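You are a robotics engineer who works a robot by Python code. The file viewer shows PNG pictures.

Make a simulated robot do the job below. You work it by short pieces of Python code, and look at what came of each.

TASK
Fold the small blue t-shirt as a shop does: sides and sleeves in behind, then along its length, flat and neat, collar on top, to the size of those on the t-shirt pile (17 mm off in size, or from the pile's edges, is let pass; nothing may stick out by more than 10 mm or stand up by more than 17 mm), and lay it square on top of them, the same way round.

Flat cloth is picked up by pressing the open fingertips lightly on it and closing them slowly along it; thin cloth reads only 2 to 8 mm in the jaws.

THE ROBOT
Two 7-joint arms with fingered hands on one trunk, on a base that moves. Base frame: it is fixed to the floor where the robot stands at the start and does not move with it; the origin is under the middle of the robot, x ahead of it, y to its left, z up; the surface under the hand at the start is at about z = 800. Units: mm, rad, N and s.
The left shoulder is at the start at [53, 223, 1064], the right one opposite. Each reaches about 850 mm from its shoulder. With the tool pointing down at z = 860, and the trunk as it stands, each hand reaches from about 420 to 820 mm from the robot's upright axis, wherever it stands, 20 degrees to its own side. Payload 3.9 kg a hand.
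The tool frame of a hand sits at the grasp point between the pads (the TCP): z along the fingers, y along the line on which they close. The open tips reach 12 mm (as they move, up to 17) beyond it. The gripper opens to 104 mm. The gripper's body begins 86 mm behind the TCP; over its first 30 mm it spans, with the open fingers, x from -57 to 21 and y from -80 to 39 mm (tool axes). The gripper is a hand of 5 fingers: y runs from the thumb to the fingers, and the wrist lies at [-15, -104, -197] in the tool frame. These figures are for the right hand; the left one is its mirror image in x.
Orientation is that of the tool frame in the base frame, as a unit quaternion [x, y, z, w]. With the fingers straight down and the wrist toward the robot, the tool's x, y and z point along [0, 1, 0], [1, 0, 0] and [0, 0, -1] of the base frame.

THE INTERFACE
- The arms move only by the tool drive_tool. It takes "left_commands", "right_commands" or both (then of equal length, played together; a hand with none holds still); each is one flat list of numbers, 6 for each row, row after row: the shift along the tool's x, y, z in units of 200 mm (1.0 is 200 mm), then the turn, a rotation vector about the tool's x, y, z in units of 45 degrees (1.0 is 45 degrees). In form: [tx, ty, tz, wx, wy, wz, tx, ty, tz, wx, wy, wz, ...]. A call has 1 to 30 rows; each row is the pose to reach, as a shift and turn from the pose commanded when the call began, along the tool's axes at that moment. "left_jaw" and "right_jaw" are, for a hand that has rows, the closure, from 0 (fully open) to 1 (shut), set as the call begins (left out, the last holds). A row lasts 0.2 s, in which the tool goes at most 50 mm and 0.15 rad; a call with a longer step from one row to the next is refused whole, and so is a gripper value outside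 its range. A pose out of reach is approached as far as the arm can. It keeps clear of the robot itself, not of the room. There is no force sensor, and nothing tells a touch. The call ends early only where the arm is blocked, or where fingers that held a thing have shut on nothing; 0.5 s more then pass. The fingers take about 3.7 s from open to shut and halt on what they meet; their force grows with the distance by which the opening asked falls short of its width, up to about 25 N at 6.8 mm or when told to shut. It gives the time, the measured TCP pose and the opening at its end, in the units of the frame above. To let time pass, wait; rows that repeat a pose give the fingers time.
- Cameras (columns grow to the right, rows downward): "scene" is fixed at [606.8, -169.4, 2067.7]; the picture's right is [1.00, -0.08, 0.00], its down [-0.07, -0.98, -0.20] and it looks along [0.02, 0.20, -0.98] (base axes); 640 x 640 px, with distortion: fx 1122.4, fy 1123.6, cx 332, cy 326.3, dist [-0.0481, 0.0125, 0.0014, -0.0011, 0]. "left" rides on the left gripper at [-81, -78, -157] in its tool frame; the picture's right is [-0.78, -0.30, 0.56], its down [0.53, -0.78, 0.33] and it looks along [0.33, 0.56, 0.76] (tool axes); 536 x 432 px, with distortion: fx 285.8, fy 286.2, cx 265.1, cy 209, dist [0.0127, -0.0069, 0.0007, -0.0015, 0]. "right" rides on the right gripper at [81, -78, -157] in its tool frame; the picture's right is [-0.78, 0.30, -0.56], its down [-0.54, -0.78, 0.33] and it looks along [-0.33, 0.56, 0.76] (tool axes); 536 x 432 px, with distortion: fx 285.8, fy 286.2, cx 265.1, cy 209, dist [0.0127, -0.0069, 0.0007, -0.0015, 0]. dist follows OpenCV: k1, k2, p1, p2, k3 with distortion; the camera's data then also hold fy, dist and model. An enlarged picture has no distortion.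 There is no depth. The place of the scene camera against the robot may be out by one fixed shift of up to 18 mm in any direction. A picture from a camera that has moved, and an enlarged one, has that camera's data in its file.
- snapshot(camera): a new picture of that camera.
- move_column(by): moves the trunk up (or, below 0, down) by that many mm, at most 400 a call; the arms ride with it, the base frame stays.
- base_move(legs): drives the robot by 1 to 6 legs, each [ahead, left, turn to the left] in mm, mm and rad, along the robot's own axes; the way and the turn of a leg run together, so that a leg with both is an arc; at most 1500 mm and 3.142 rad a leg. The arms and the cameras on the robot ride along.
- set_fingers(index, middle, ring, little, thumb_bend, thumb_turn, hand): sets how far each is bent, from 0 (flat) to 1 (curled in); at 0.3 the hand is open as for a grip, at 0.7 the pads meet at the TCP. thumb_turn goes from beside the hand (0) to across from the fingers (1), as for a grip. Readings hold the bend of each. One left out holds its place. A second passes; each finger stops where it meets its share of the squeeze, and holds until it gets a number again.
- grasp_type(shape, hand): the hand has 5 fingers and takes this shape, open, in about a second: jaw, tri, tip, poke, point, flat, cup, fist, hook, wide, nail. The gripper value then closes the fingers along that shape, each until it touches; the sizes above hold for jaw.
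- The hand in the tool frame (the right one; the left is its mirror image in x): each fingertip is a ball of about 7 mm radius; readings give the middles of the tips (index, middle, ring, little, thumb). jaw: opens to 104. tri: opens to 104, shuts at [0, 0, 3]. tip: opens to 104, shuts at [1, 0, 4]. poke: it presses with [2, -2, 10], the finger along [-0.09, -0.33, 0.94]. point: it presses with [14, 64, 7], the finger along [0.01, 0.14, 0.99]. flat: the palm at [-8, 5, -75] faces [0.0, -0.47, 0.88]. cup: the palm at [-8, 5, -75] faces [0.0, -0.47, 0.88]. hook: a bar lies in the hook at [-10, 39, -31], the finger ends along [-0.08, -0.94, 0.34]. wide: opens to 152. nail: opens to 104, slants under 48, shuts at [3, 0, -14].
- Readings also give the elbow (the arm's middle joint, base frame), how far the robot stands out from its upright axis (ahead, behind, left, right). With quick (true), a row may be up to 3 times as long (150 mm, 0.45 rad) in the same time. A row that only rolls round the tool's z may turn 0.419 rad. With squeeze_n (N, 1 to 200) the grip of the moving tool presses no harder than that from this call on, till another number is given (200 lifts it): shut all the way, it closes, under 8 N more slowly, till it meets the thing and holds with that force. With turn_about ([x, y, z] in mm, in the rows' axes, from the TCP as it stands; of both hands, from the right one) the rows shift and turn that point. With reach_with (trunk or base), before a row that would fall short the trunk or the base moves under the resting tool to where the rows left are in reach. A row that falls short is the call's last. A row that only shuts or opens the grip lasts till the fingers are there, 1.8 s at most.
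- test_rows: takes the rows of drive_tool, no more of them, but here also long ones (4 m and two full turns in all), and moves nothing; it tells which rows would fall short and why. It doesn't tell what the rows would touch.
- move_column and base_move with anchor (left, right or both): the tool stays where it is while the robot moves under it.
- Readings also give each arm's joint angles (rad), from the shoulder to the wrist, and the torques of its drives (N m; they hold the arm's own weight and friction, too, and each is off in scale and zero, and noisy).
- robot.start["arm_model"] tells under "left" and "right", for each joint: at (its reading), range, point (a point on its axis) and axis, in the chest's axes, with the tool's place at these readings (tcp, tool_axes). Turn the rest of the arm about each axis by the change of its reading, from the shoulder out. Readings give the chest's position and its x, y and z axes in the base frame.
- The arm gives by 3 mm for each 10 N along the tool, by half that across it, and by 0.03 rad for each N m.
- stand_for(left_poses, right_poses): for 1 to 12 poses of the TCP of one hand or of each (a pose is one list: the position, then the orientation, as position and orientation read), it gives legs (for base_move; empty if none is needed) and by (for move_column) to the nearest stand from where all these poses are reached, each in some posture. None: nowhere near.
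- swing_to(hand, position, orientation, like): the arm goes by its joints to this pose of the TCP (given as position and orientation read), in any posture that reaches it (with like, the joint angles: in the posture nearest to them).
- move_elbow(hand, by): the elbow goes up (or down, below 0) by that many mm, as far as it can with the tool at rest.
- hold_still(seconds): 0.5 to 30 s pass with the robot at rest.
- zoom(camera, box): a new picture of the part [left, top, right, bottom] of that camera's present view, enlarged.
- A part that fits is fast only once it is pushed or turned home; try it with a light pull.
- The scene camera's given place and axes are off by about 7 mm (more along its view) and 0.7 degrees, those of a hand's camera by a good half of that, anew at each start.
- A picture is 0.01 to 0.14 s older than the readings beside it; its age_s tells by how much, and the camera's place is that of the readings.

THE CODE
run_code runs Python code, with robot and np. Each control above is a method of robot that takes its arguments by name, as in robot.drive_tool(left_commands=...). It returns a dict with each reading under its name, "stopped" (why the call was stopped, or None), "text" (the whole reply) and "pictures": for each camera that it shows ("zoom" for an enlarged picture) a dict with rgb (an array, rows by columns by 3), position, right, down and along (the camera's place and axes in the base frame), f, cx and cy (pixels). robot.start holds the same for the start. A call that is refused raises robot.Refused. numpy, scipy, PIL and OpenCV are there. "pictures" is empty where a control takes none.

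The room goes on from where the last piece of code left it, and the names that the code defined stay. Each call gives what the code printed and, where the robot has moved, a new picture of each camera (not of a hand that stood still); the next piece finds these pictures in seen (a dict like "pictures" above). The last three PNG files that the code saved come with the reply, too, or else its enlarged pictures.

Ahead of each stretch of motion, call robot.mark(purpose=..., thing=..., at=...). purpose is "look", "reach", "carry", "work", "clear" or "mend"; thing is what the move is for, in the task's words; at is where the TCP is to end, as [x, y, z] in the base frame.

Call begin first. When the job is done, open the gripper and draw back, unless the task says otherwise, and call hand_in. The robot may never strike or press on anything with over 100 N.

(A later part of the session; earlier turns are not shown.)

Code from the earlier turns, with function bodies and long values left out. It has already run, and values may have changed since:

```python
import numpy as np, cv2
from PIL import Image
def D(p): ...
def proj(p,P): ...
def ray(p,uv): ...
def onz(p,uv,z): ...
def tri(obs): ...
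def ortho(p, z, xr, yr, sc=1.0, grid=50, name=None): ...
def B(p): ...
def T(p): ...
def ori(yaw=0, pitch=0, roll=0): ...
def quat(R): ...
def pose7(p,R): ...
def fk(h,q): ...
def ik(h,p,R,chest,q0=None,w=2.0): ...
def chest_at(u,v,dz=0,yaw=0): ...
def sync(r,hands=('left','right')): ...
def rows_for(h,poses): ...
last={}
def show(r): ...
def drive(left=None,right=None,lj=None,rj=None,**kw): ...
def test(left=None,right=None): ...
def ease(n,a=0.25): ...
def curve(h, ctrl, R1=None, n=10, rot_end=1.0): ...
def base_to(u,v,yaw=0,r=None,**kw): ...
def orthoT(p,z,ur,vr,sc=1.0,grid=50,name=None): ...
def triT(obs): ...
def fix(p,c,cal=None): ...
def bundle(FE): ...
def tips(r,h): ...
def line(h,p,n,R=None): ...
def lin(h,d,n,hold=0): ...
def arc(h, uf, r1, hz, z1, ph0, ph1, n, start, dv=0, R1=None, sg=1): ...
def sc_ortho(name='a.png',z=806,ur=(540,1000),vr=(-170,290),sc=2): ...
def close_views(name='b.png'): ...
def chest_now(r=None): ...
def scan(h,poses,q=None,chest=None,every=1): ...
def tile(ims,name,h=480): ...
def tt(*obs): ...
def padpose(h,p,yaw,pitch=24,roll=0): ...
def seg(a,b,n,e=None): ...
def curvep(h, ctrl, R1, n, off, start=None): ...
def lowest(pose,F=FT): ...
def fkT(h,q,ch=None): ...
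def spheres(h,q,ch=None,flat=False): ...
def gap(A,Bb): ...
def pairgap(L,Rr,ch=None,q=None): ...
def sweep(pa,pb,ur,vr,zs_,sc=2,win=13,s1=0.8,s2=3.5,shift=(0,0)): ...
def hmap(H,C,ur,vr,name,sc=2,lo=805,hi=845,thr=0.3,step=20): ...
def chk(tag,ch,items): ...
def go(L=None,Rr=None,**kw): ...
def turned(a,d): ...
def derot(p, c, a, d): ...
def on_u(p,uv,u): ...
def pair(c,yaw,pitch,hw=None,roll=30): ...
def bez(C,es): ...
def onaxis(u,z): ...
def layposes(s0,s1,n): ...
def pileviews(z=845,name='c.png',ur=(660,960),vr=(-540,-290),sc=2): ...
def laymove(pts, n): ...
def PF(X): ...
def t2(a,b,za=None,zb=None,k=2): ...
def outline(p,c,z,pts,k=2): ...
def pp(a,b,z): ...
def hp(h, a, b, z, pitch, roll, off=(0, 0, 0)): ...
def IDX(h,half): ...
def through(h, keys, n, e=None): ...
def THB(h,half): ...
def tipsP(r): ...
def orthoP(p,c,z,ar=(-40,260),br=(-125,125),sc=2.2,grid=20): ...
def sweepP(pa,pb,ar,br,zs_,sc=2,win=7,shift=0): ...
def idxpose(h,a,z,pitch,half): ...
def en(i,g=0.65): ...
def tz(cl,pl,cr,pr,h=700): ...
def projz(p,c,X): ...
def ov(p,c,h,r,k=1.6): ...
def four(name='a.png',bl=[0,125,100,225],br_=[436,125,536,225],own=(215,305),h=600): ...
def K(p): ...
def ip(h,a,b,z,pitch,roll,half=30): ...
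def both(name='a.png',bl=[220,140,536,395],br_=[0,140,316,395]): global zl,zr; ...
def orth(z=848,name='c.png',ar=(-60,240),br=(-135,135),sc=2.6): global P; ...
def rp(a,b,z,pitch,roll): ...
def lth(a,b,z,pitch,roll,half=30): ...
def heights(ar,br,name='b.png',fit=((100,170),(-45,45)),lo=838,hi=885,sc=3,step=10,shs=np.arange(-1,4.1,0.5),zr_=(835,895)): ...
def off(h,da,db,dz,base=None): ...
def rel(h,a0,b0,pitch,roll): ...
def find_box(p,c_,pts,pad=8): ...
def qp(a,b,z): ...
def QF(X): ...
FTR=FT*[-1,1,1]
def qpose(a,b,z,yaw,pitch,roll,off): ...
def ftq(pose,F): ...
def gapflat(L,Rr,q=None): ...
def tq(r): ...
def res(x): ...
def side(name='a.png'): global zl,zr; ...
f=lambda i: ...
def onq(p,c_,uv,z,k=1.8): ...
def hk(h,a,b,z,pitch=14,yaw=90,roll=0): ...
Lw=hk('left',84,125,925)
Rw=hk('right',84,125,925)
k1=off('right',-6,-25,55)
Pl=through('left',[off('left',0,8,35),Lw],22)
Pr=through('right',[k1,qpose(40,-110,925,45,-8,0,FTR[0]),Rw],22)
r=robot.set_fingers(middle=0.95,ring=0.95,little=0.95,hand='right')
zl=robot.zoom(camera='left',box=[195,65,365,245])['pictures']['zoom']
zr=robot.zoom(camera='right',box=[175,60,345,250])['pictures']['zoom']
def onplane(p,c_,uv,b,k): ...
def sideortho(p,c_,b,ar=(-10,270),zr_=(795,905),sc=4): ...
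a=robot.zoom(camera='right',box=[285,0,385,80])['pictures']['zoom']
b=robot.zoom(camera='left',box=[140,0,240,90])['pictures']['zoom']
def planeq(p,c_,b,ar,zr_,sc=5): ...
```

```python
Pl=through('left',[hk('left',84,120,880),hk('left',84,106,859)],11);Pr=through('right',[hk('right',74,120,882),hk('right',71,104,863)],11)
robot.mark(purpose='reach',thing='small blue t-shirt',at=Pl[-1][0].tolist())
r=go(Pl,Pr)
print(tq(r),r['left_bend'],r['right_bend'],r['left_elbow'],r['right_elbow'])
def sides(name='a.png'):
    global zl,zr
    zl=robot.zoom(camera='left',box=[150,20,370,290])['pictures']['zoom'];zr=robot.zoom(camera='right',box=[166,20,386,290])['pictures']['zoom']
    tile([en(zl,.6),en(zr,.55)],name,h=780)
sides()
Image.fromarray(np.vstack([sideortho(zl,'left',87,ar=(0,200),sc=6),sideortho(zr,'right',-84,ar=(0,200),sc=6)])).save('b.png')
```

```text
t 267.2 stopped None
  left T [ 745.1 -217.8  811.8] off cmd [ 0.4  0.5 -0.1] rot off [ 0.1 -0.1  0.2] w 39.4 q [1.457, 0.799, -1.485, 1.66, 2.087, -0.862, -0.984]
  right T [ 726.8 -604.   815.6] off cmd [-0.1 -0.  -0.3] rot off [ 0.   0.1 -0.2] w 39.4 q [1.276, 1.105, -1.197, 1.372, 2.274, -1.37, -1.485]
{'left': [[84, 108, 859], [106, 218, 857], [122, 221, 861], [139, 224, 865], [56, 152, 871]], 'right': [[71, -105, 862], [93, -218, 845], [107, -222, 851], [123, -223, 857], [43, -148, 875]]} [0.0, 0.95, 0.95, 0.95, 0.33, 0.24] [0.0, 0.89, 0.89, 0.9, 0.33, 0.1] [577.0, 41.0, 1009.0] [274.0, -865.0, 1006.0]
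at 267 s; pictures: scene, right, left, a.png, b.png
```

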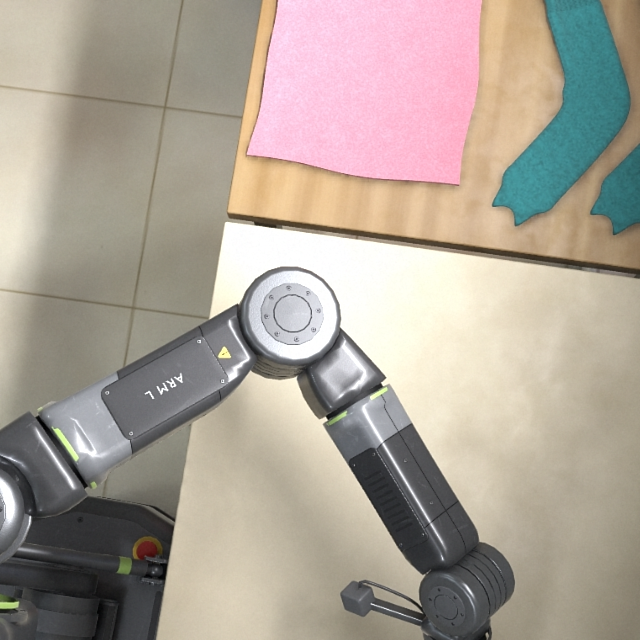

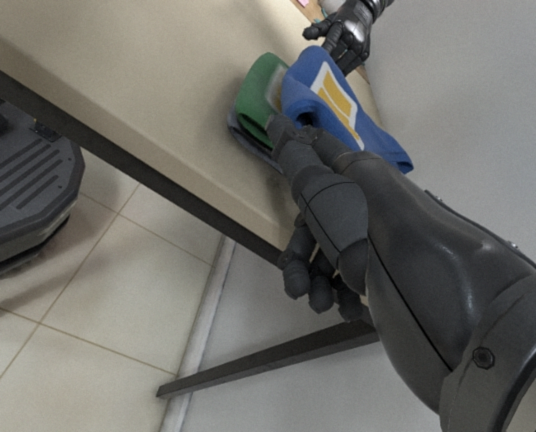

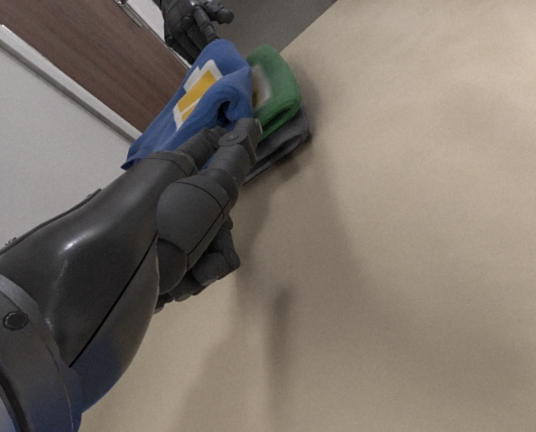

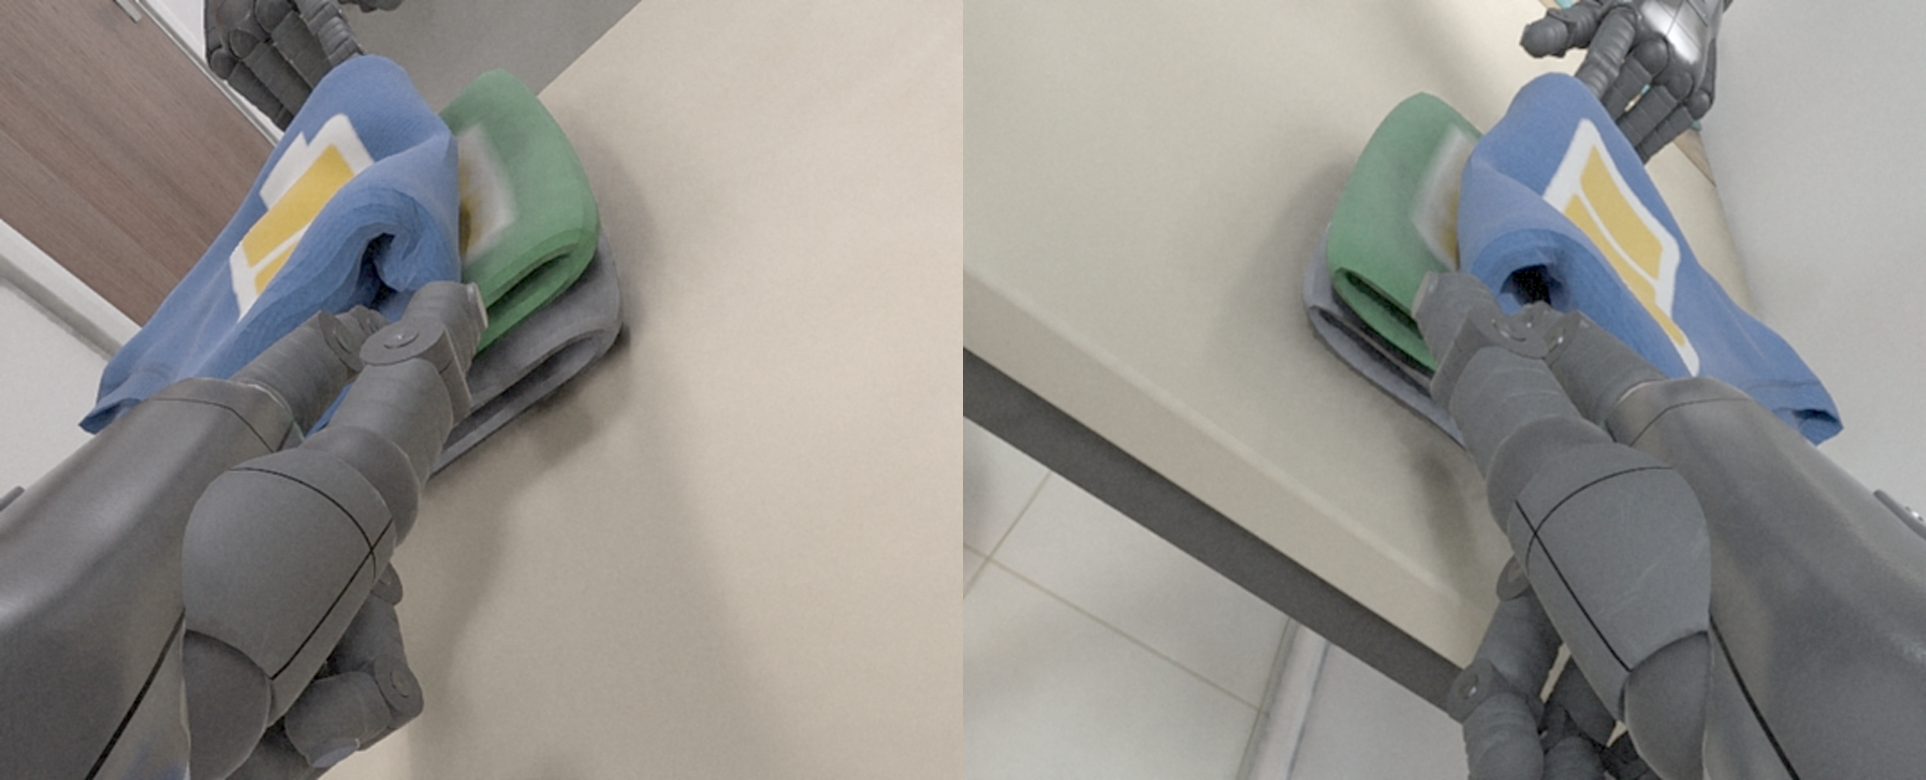

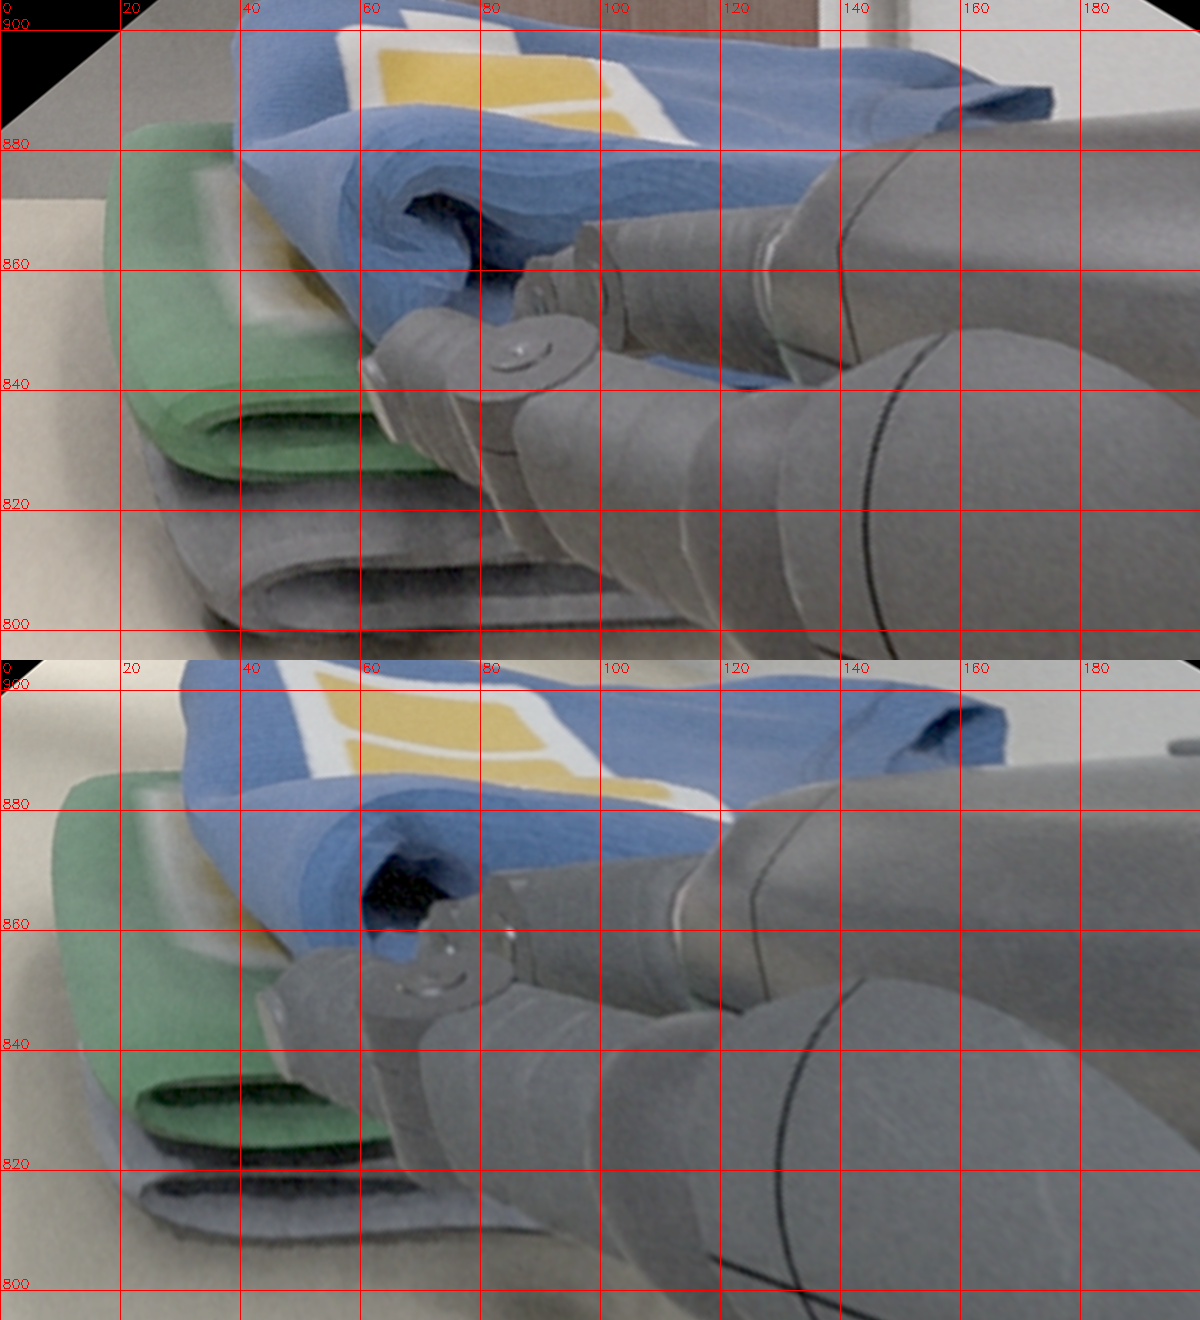

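```python
Pl=through('left',[hk('left',84,90,858),hk('left',83,53,858.5)],10);Pr=through('right',[hk('right',70,85,863),hk('right',70,47,861)],10)
robot.mark(purpose='reach',thing='small blue t-shirt',at=Pl[-1][0].tolist())
r=go(Pl,Pr)
print(tq(r))
sides()
Image.fromarray(np.vstack([sideortho(zl,'left',87,ar=(0,200),sc=6),sideortho(zr,'right',-84,ar=(0,200),sc=6)])).save('b.png')
```

```text
t 269.6 stopped None
  left T [ 743.7 -271.4  811.2] off cmd [ 0.7 -0.1 -0.2] rot off [ 0.1 -0.1  0.2] w 39.4 q [1.491, 0.677, -1.532, 1.648, 2.023, -0.789, -0.867]
  right T [ 727.  -546.9  813.4] off cmd [ 0.4  0.1 -0.5] rot off [ 0.   0.1 -0.2] w 39.4 q [1.283, 1.065, -1.227, 1.503, 2.236, -1.244, -1.365]
{'left': [[84, 54, 858], [105, 164, 857], [121, 168, 860], [138, 171, 865], [55, 98, 870]], 'right': [[70, -48, 860], [92, -158, 858], [107, -162, 863], [125, -165, 866], [43, -91, 873]]}
at 270 s; pictures: scene, right, left, a.png, b.png
```

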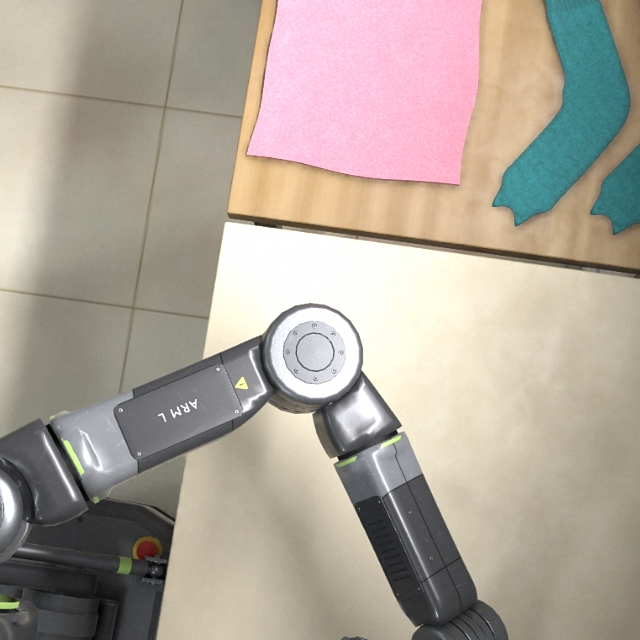

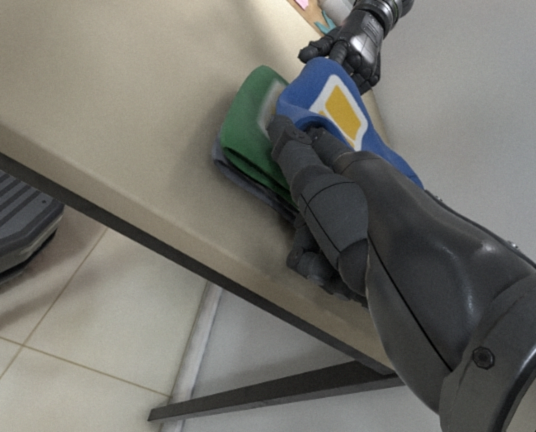

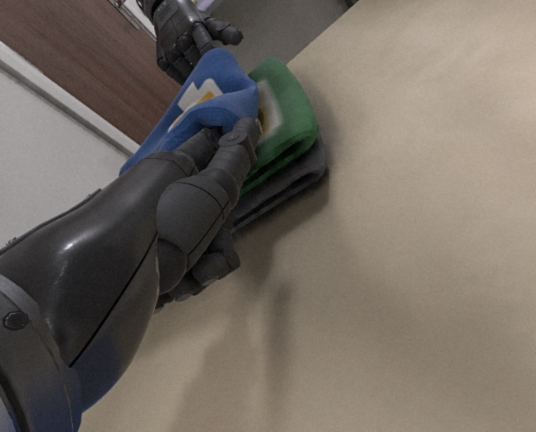

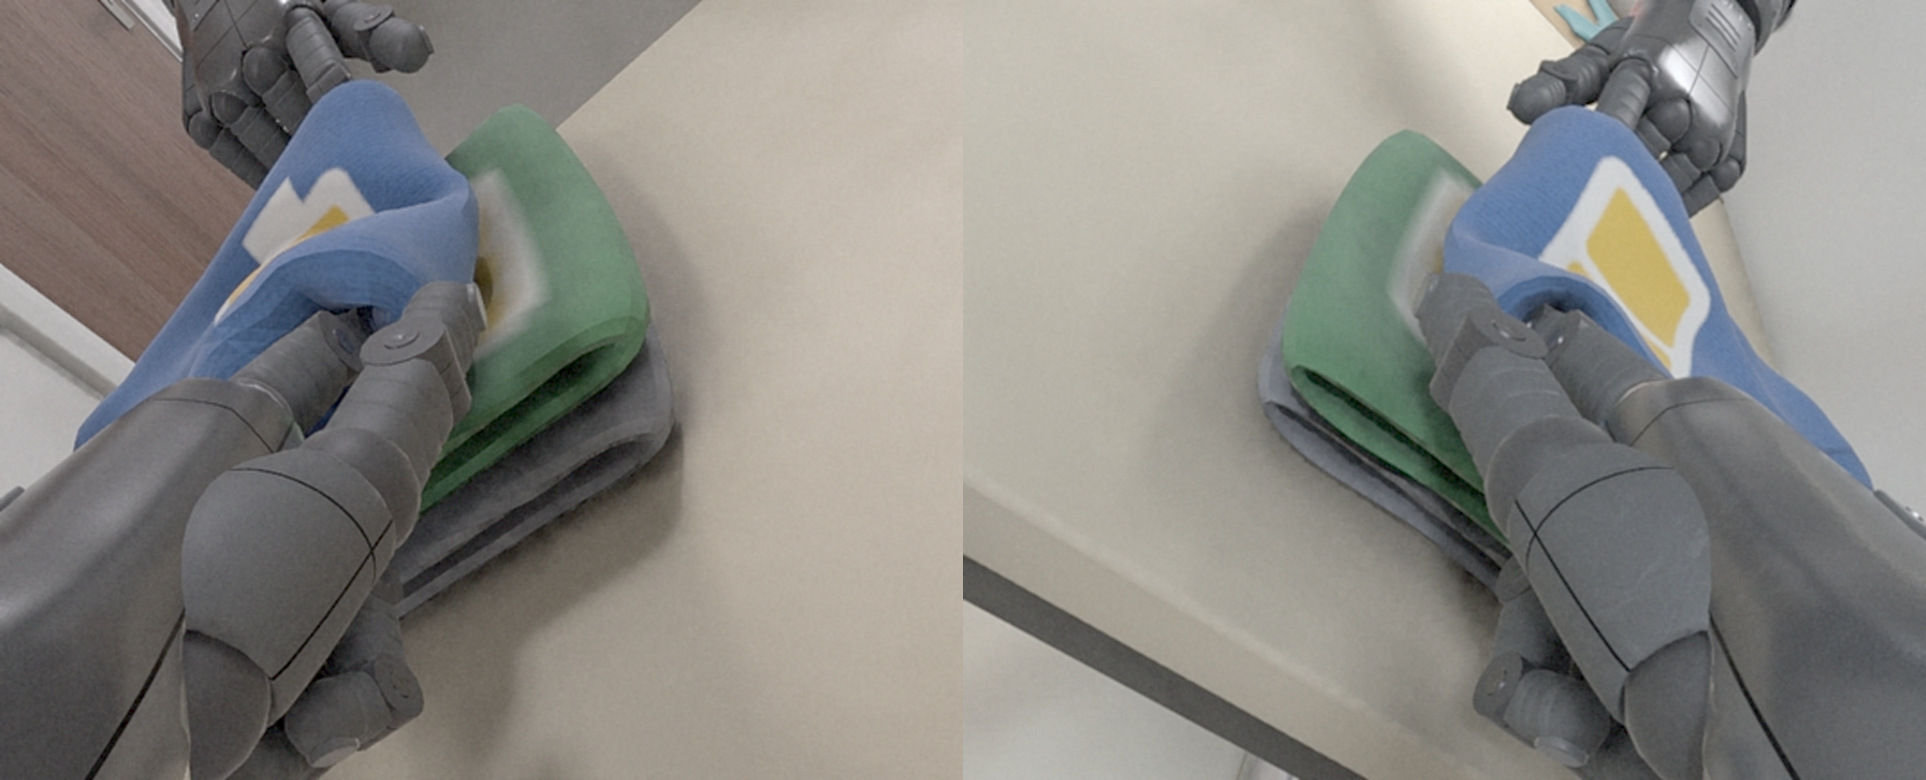

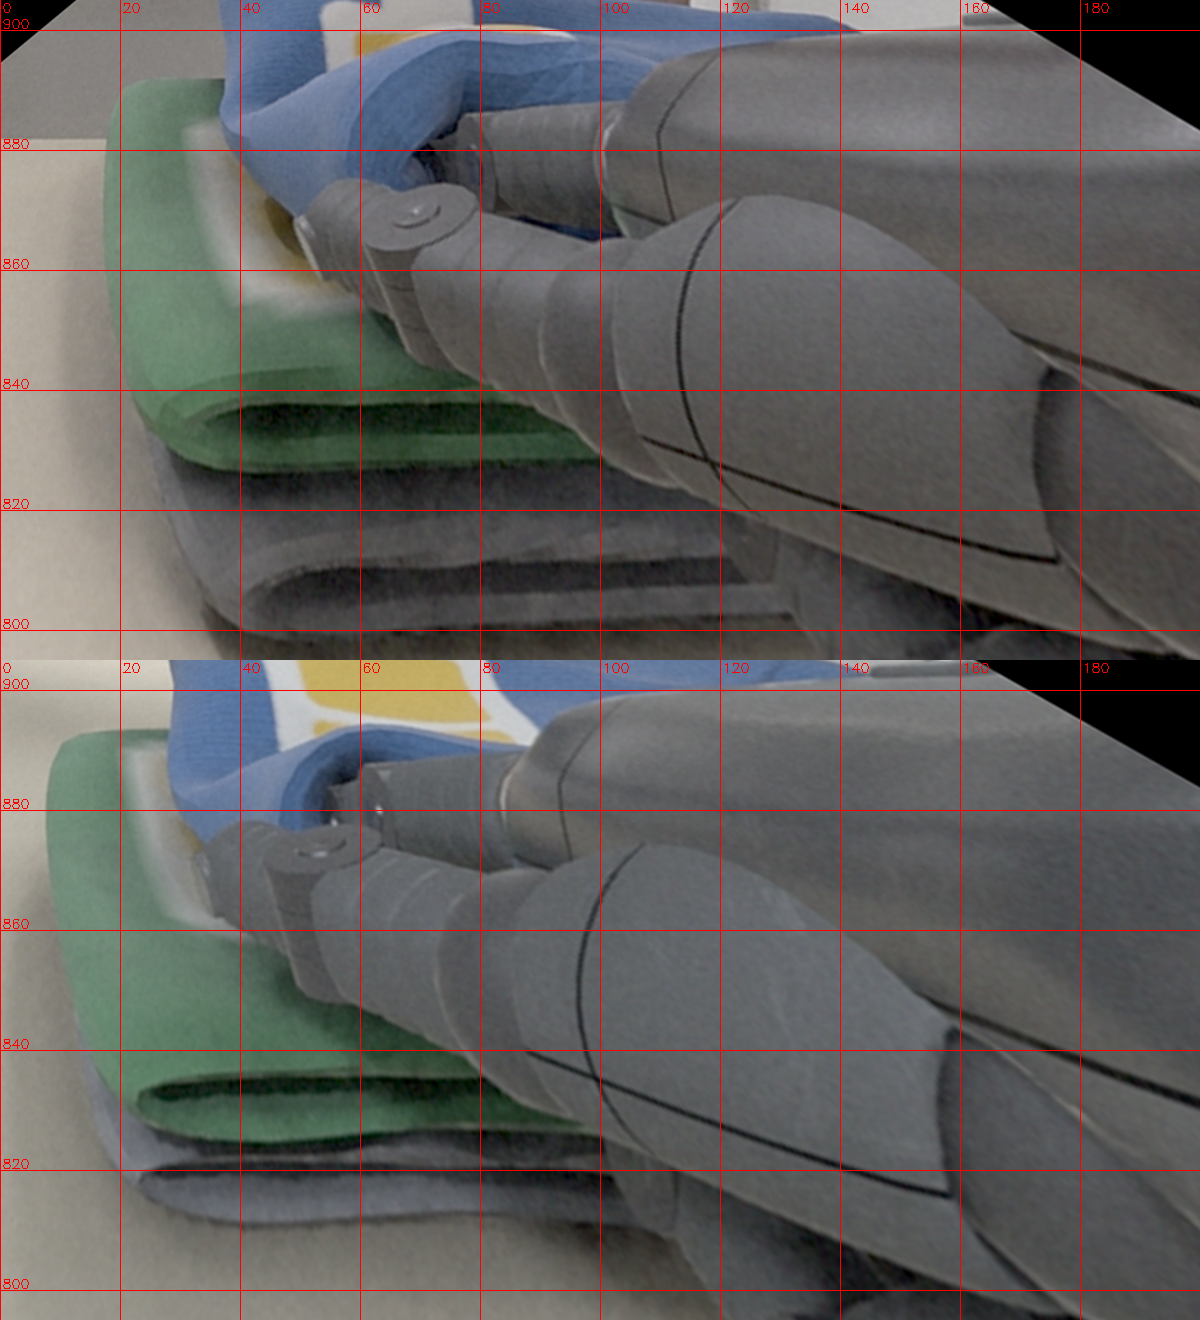

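```python
def hks(h,a0,b,z0,keys): return [hk(h,a0+da,b,z0+dz,pitch=14+min(dz,30)*0.2) for da,dz in keys]
Pl=through('left',hks('left',80,52,859,[(-2,3),(-3,17),(-4,33),(-16,43)]),10)
Pr=through('right',hks('right',71,47,861,[(-3,2),(-3,15),(-4,31),(-16,41)]),10)
robot.mark(purpose='carry',thing='small blue t-shirt',at=hk('left',45,52,862)[0].tolist())
r=go(Pl,Pr)
print(tq(r))
sides()
def so(name='b.png'): Image.fromarray(np.vstack([sideortho(zl,'left',87,ar=(0,280),zr_=(795,935),sc=5),sideortho(zr,'right',-84,ar=(0,280),zr_=(795,935),sc=5)])).save(name)
so()
```

```text
t 271.9 stopped None
  left T [ 724.  -277.8  845.8] off cmd [ 0.1 -0.3 -0.2] rot off [-0.   0.1  0.1] w 39.4 q [1.487, 0.742, -1.485, 1.756, 2.086, -0.735, -0.871]
  right T [ 712.2 -541.4  846.1] off cmd [ 0.5 -0.1  0.1] rot off [ 0.2  0.  -0.1] w 39.4 q [1.26, 1.122, -1.166, 1.564, 2.339, -1.25, -1.368]
{'left': [[64, 53, 902], [85, 163, 888], [101, 166, 892], [118, 170, 896], [35, 98, 909]], 'right': [[55, -48, 901], [77, -157, 888], [92, -162, 893], [110, -165, 896], [28, -92, 910]]}
at 272 s; pictures: scene, right, left, a.png, b.png
```

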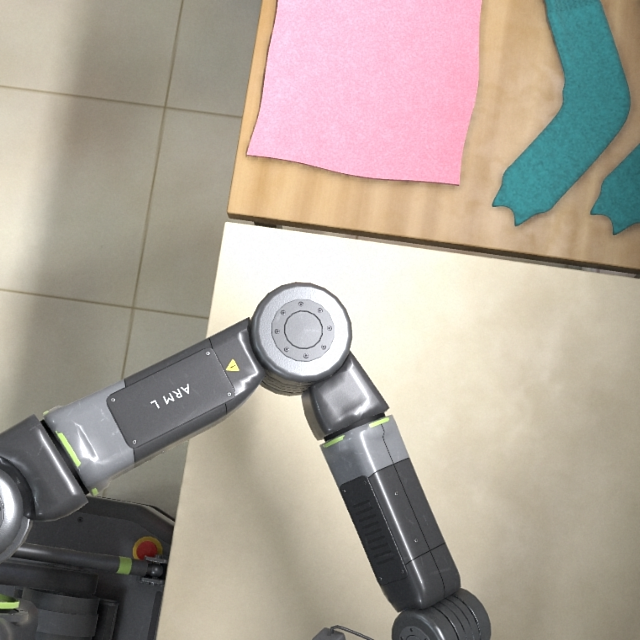

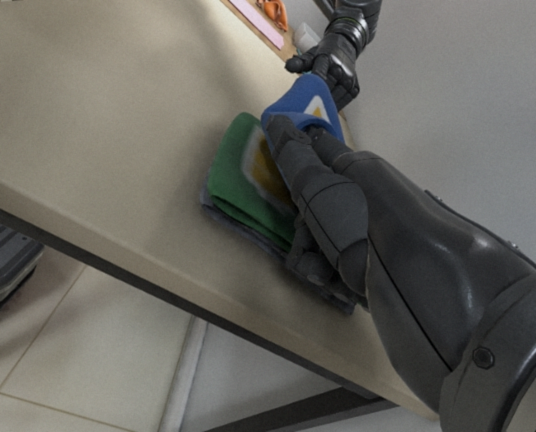

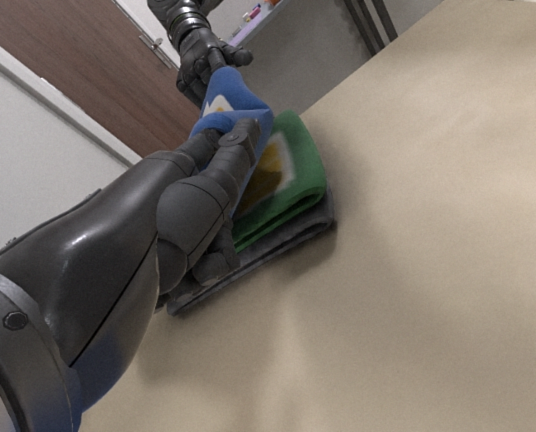

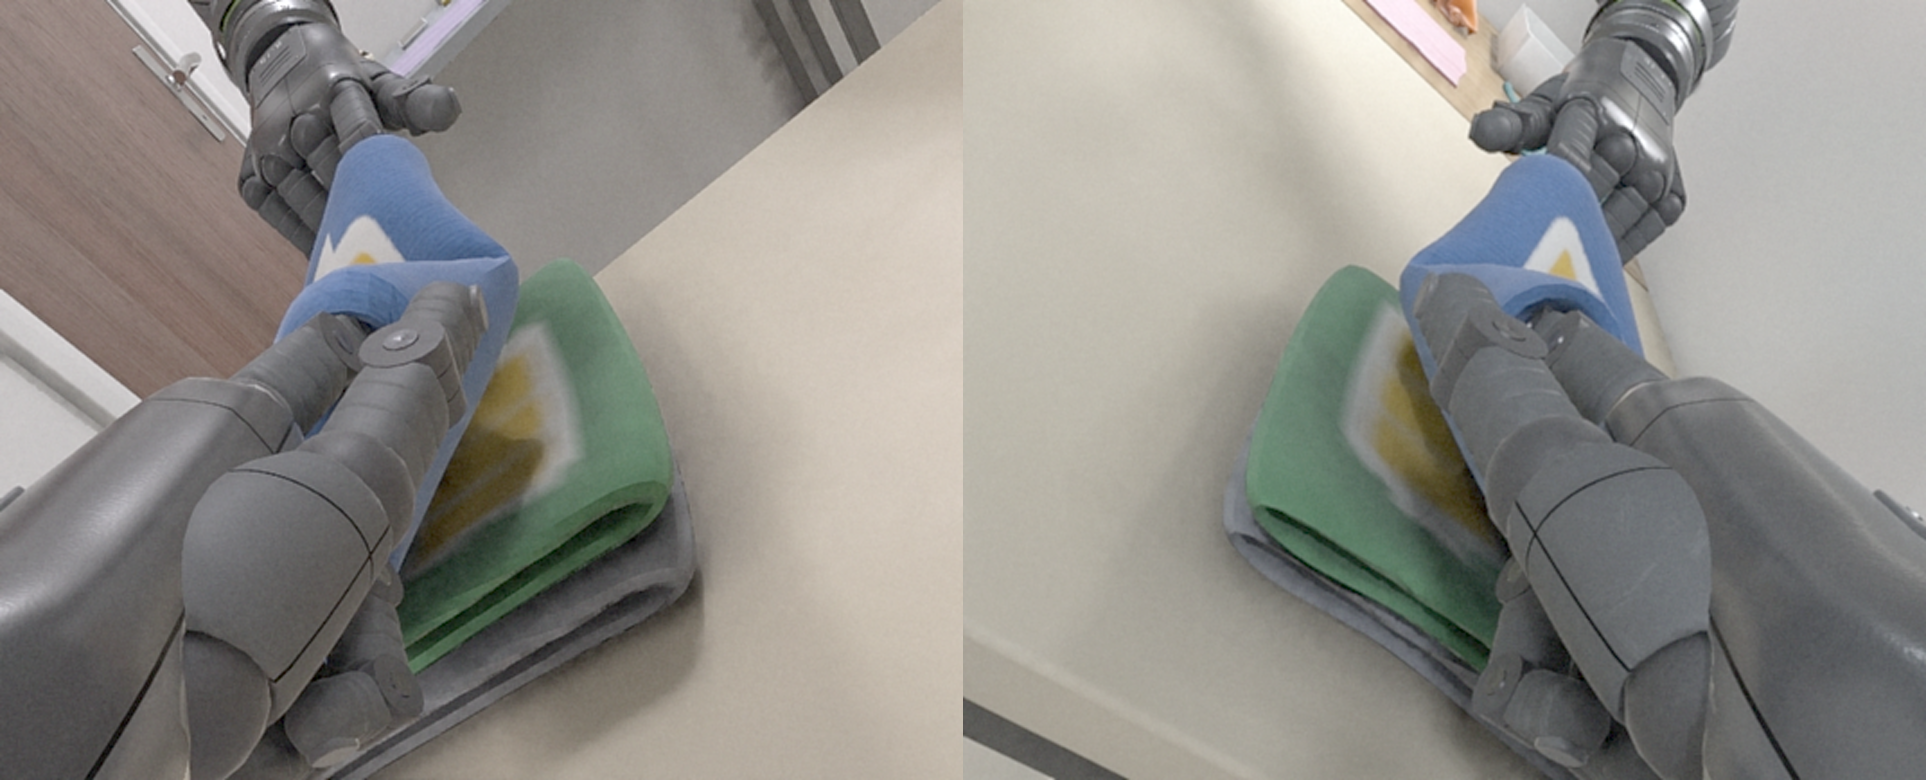

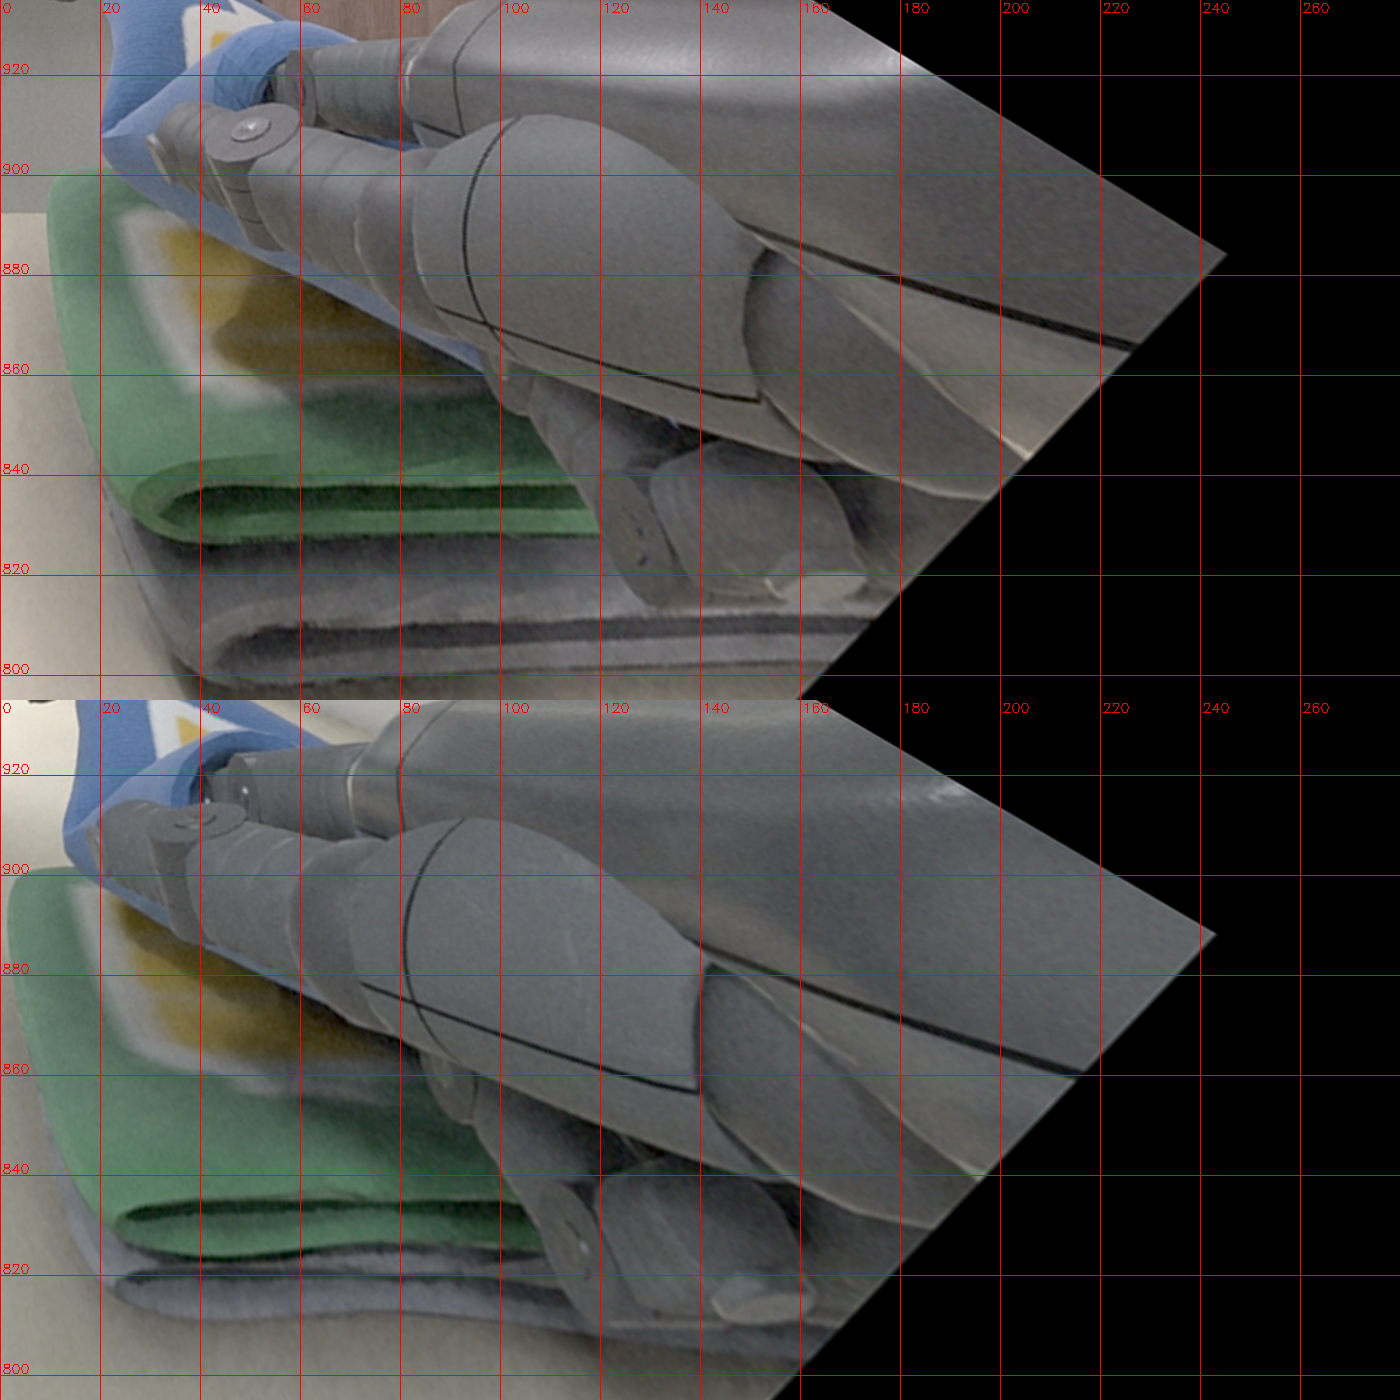

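```python
Pl=through('left',hks('left',80,52,859,[(-26,39),(-33,25),(-35.5,12),(-36,2)]),11)
Pr=through('right',hks('right',71,47,861,[(-26,37),(-33,23),(-35.5,10),(-36,0)]),11)
robot.mark(purpose='carry',thing='small blue t-shirt',at=Pl[-1][0].tolist())
r=go(Pl,Pr)
print(tq(r))
zl=robot.zoom(camera='left',box=[90,20,380,290])['pictures']['zoom'];zr=robot.zoom(camera='right',box=[156,20,446,290])['pictures']['zoom']
tile([en(zl,.6),en(zr,.55)],'a.png',h=780)
so()
```

```text
t 275.2 stopped None
  left T [ 703.8 -272.5  813.5] off cmd [-0.1 -0.3  0.2] rot off [-0.  -0.1 -0.1] w 39.1 q [1.518, 0.745, -1.593, 1.817, 1.969, -0.695, -0.764]
  right T [ 691.3 -546.4  814.1] off cmd [-0.3  0.1  0.2] rot off [ 0.1 -0.  -0.1] w 39.4 q [1.239, 1.168, -1.216, 1.66, 2.239, -1.185, -1.339]
{'left': [[44, 53, 861], [65, 163, 859], [81, 167, 862], [98, 170, 867], [15, 97, 873]], 'right': [[35, -48, 861], [57, -158, 859], [71, -162, 864], [89, -165, 867], [7, -91, 874]]}
at 275 s; pictures: scene, right, left, a.png, b.png
```

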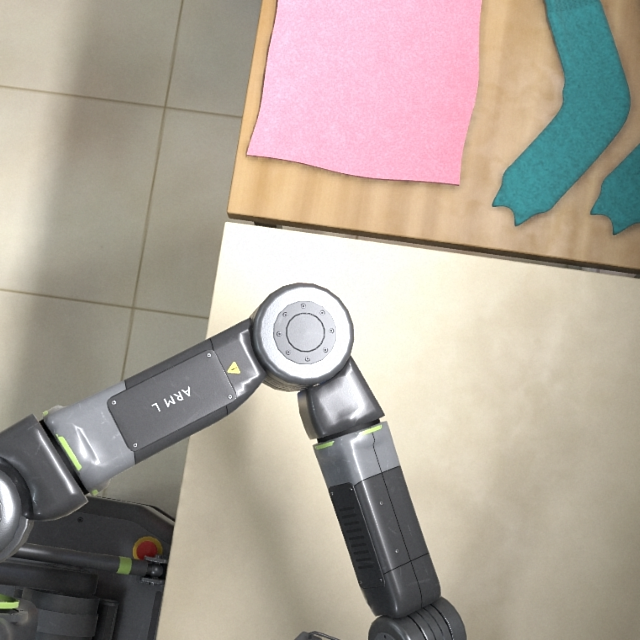

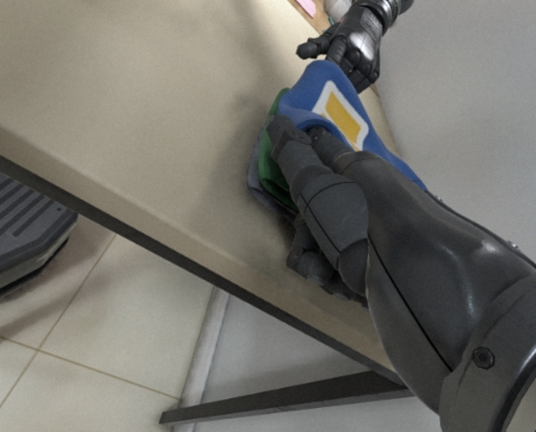

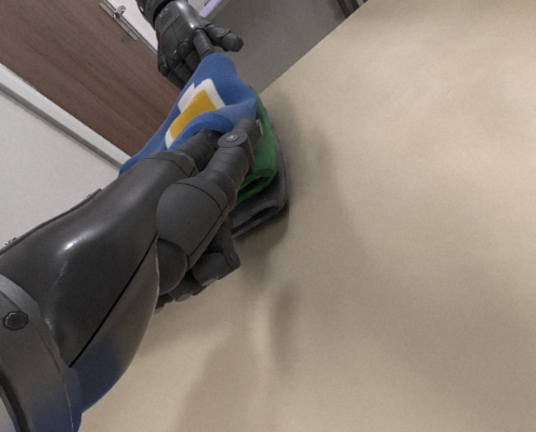

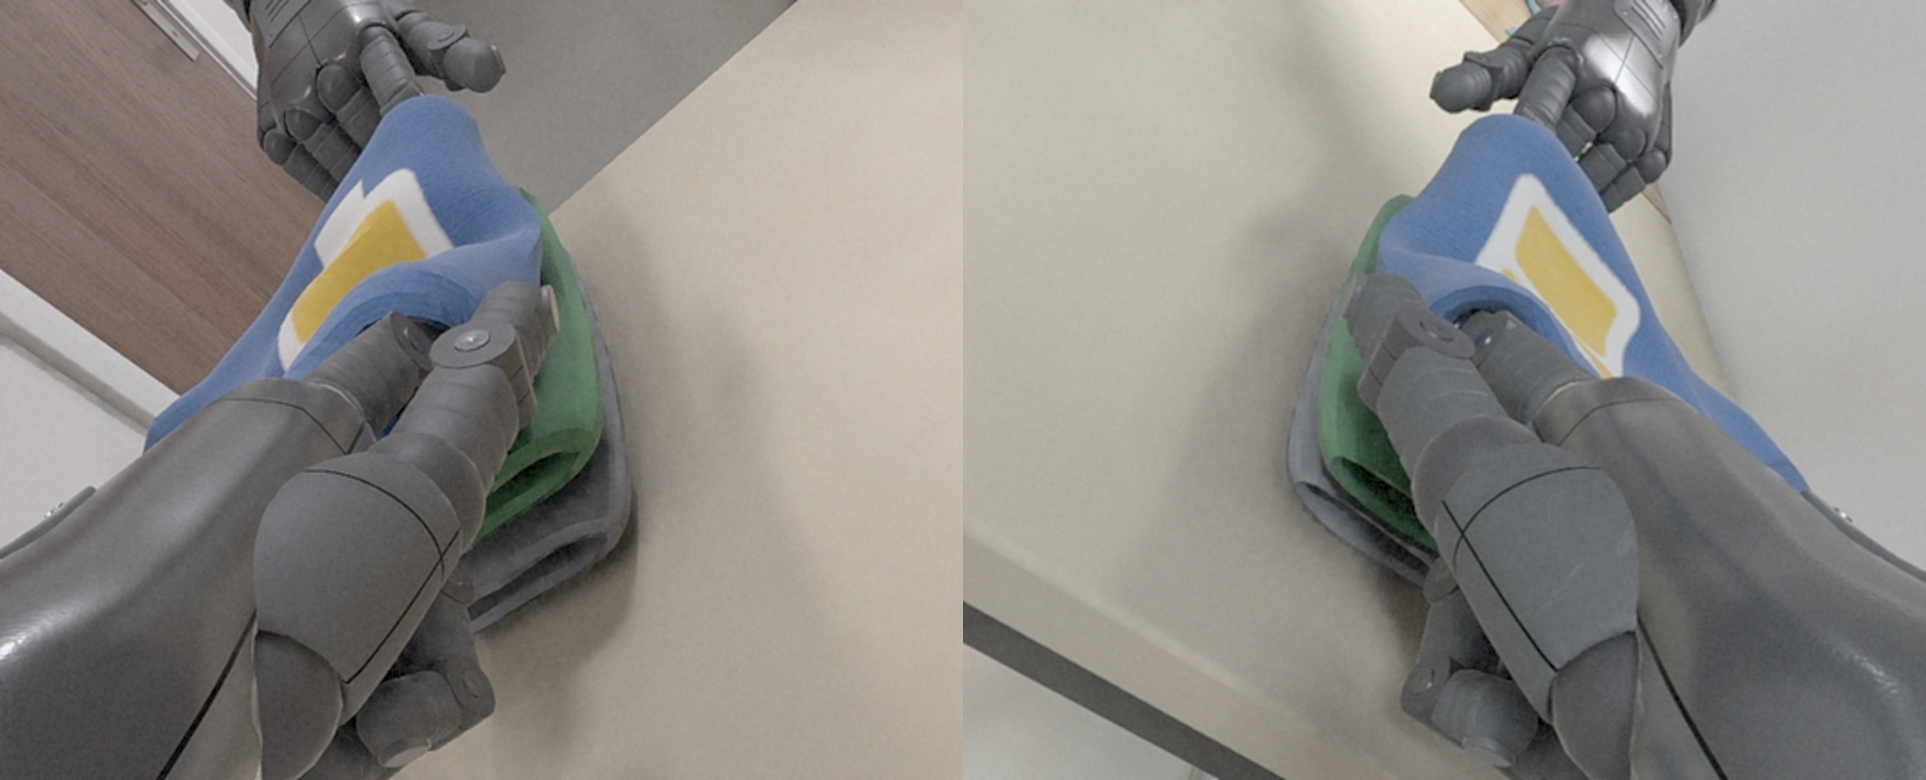

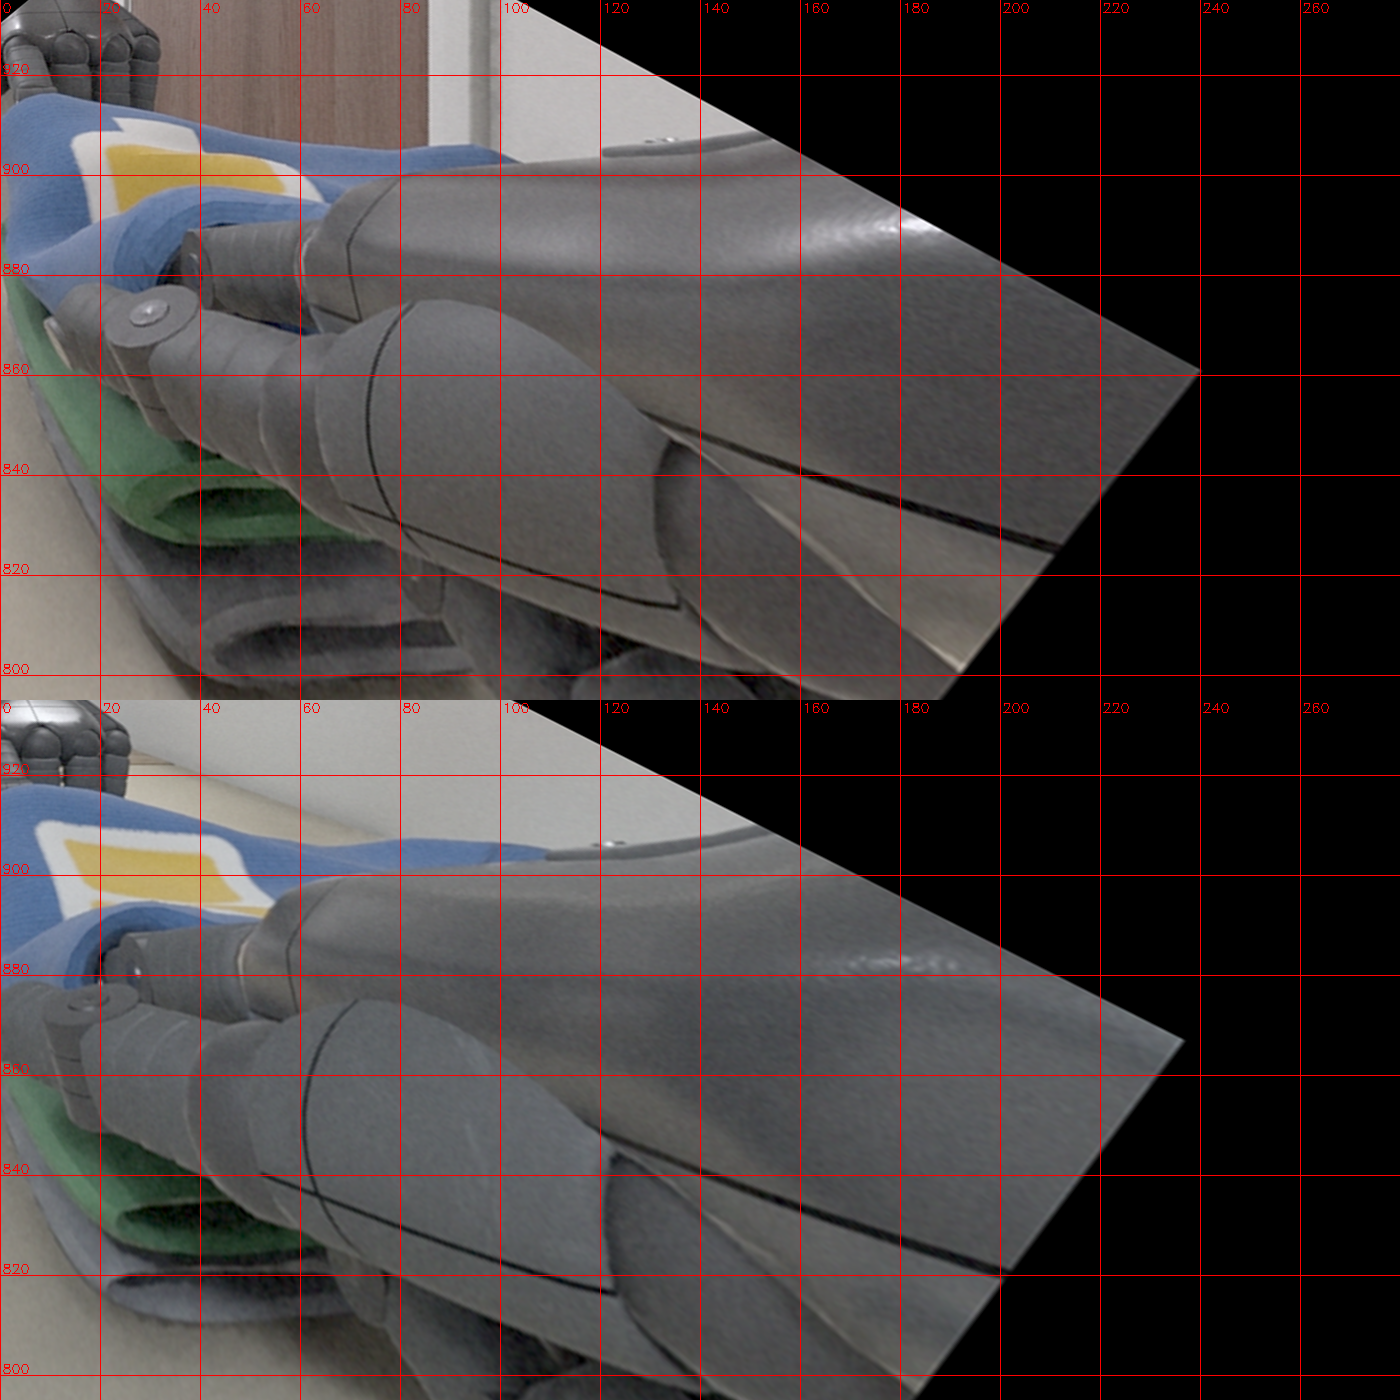

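```python
Pl=through('left',[hk('left',46,70,861),hk('left',47,100,863),hk('left',46,120,875),hk('left',40,125,915,pitch=18)],14)
Pr=through('right',[hk('right',37,66,861),hk('right',38,98,863),hk('right',38,120,875),hk('right',36,125,915,pitch=18)],14)
robot.mark(purpose='clear',thing='small blue t-shirt',at=Pl[-1][0].tolist())
r=go(Pl,Pr)
r=robot.grasp_type(shape='flat',hand='left');r=robot.grasp_type(shape='flat',hand='right');show(r)
print(tq(r),r['left_bend'],r['right_bend'],r['left_elbow'],r['right_elbow'])
zl=robot.zoom(camera='left',box=[110,40,360,290])['pictures']['zoom'];zr=robot.zoom(camera='right',box=[176,40,426,290])['pictures']['zoom']
tile([en(zl,.6),en(zr,.55)],'a.png',h=780)
so()
```

```text
t 278.4 stopped None
  left T [ 701.3 -201.9  861.6] off cmd [ 0.5  0.4 -0.3] rot off [ 0.2  0.3 -0.1] w 39.0 q [1.517, 0.963, -1.47, 1.88, 2.154, -0.829, -0.93]
  right T [ 691.9 -621.1  861.8] off cmd [ 0.2 -0.1 -0.1] rot off [-0.   0.1  0. ] w 39.4 q [1.3, 1.246, -1.175, 1.478, 2.395, -1.415, -1.475]
t 280.2 stopped None
  left T [ 701.4 -201.7  861.5] off cmd [ 0.6  0.5 -0.4] rot off [ 0.2  0.3 -0.1] w 96.0 q [1.517, 0.963, -1.47, 1.88, 2.154, -0.829, -0.93]
  right T [ 692.  -621.   861.4] off cmd [ 0.3  0.1 -0.5] rot off [-0.   0.1  0. ] w 0.0 q [1.299, 1.246, -1.175, 1.478, 2.395, -1.415, -1.475]
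{'left': [[41, 126, 914], [64, 115, 912], [86, 125, 915], [108, 149, 920], [13, 169, 923]], 'right': [[36, -126, 914], [60, -115, 912], [81, -125, 915], [103, -151, 915], [8, -170, 924]]} [0.0, 0.0, 0.0, 0.0, 0.7, 0.0] [0.0, 0.0, 0.01, 0.06, 0.33, 0.03] [551.0, 85.0, 1029.0] [234.0, -876.0, 1025.0]
at 280 s; pictures: scene, right, left, a.png, b.png
```

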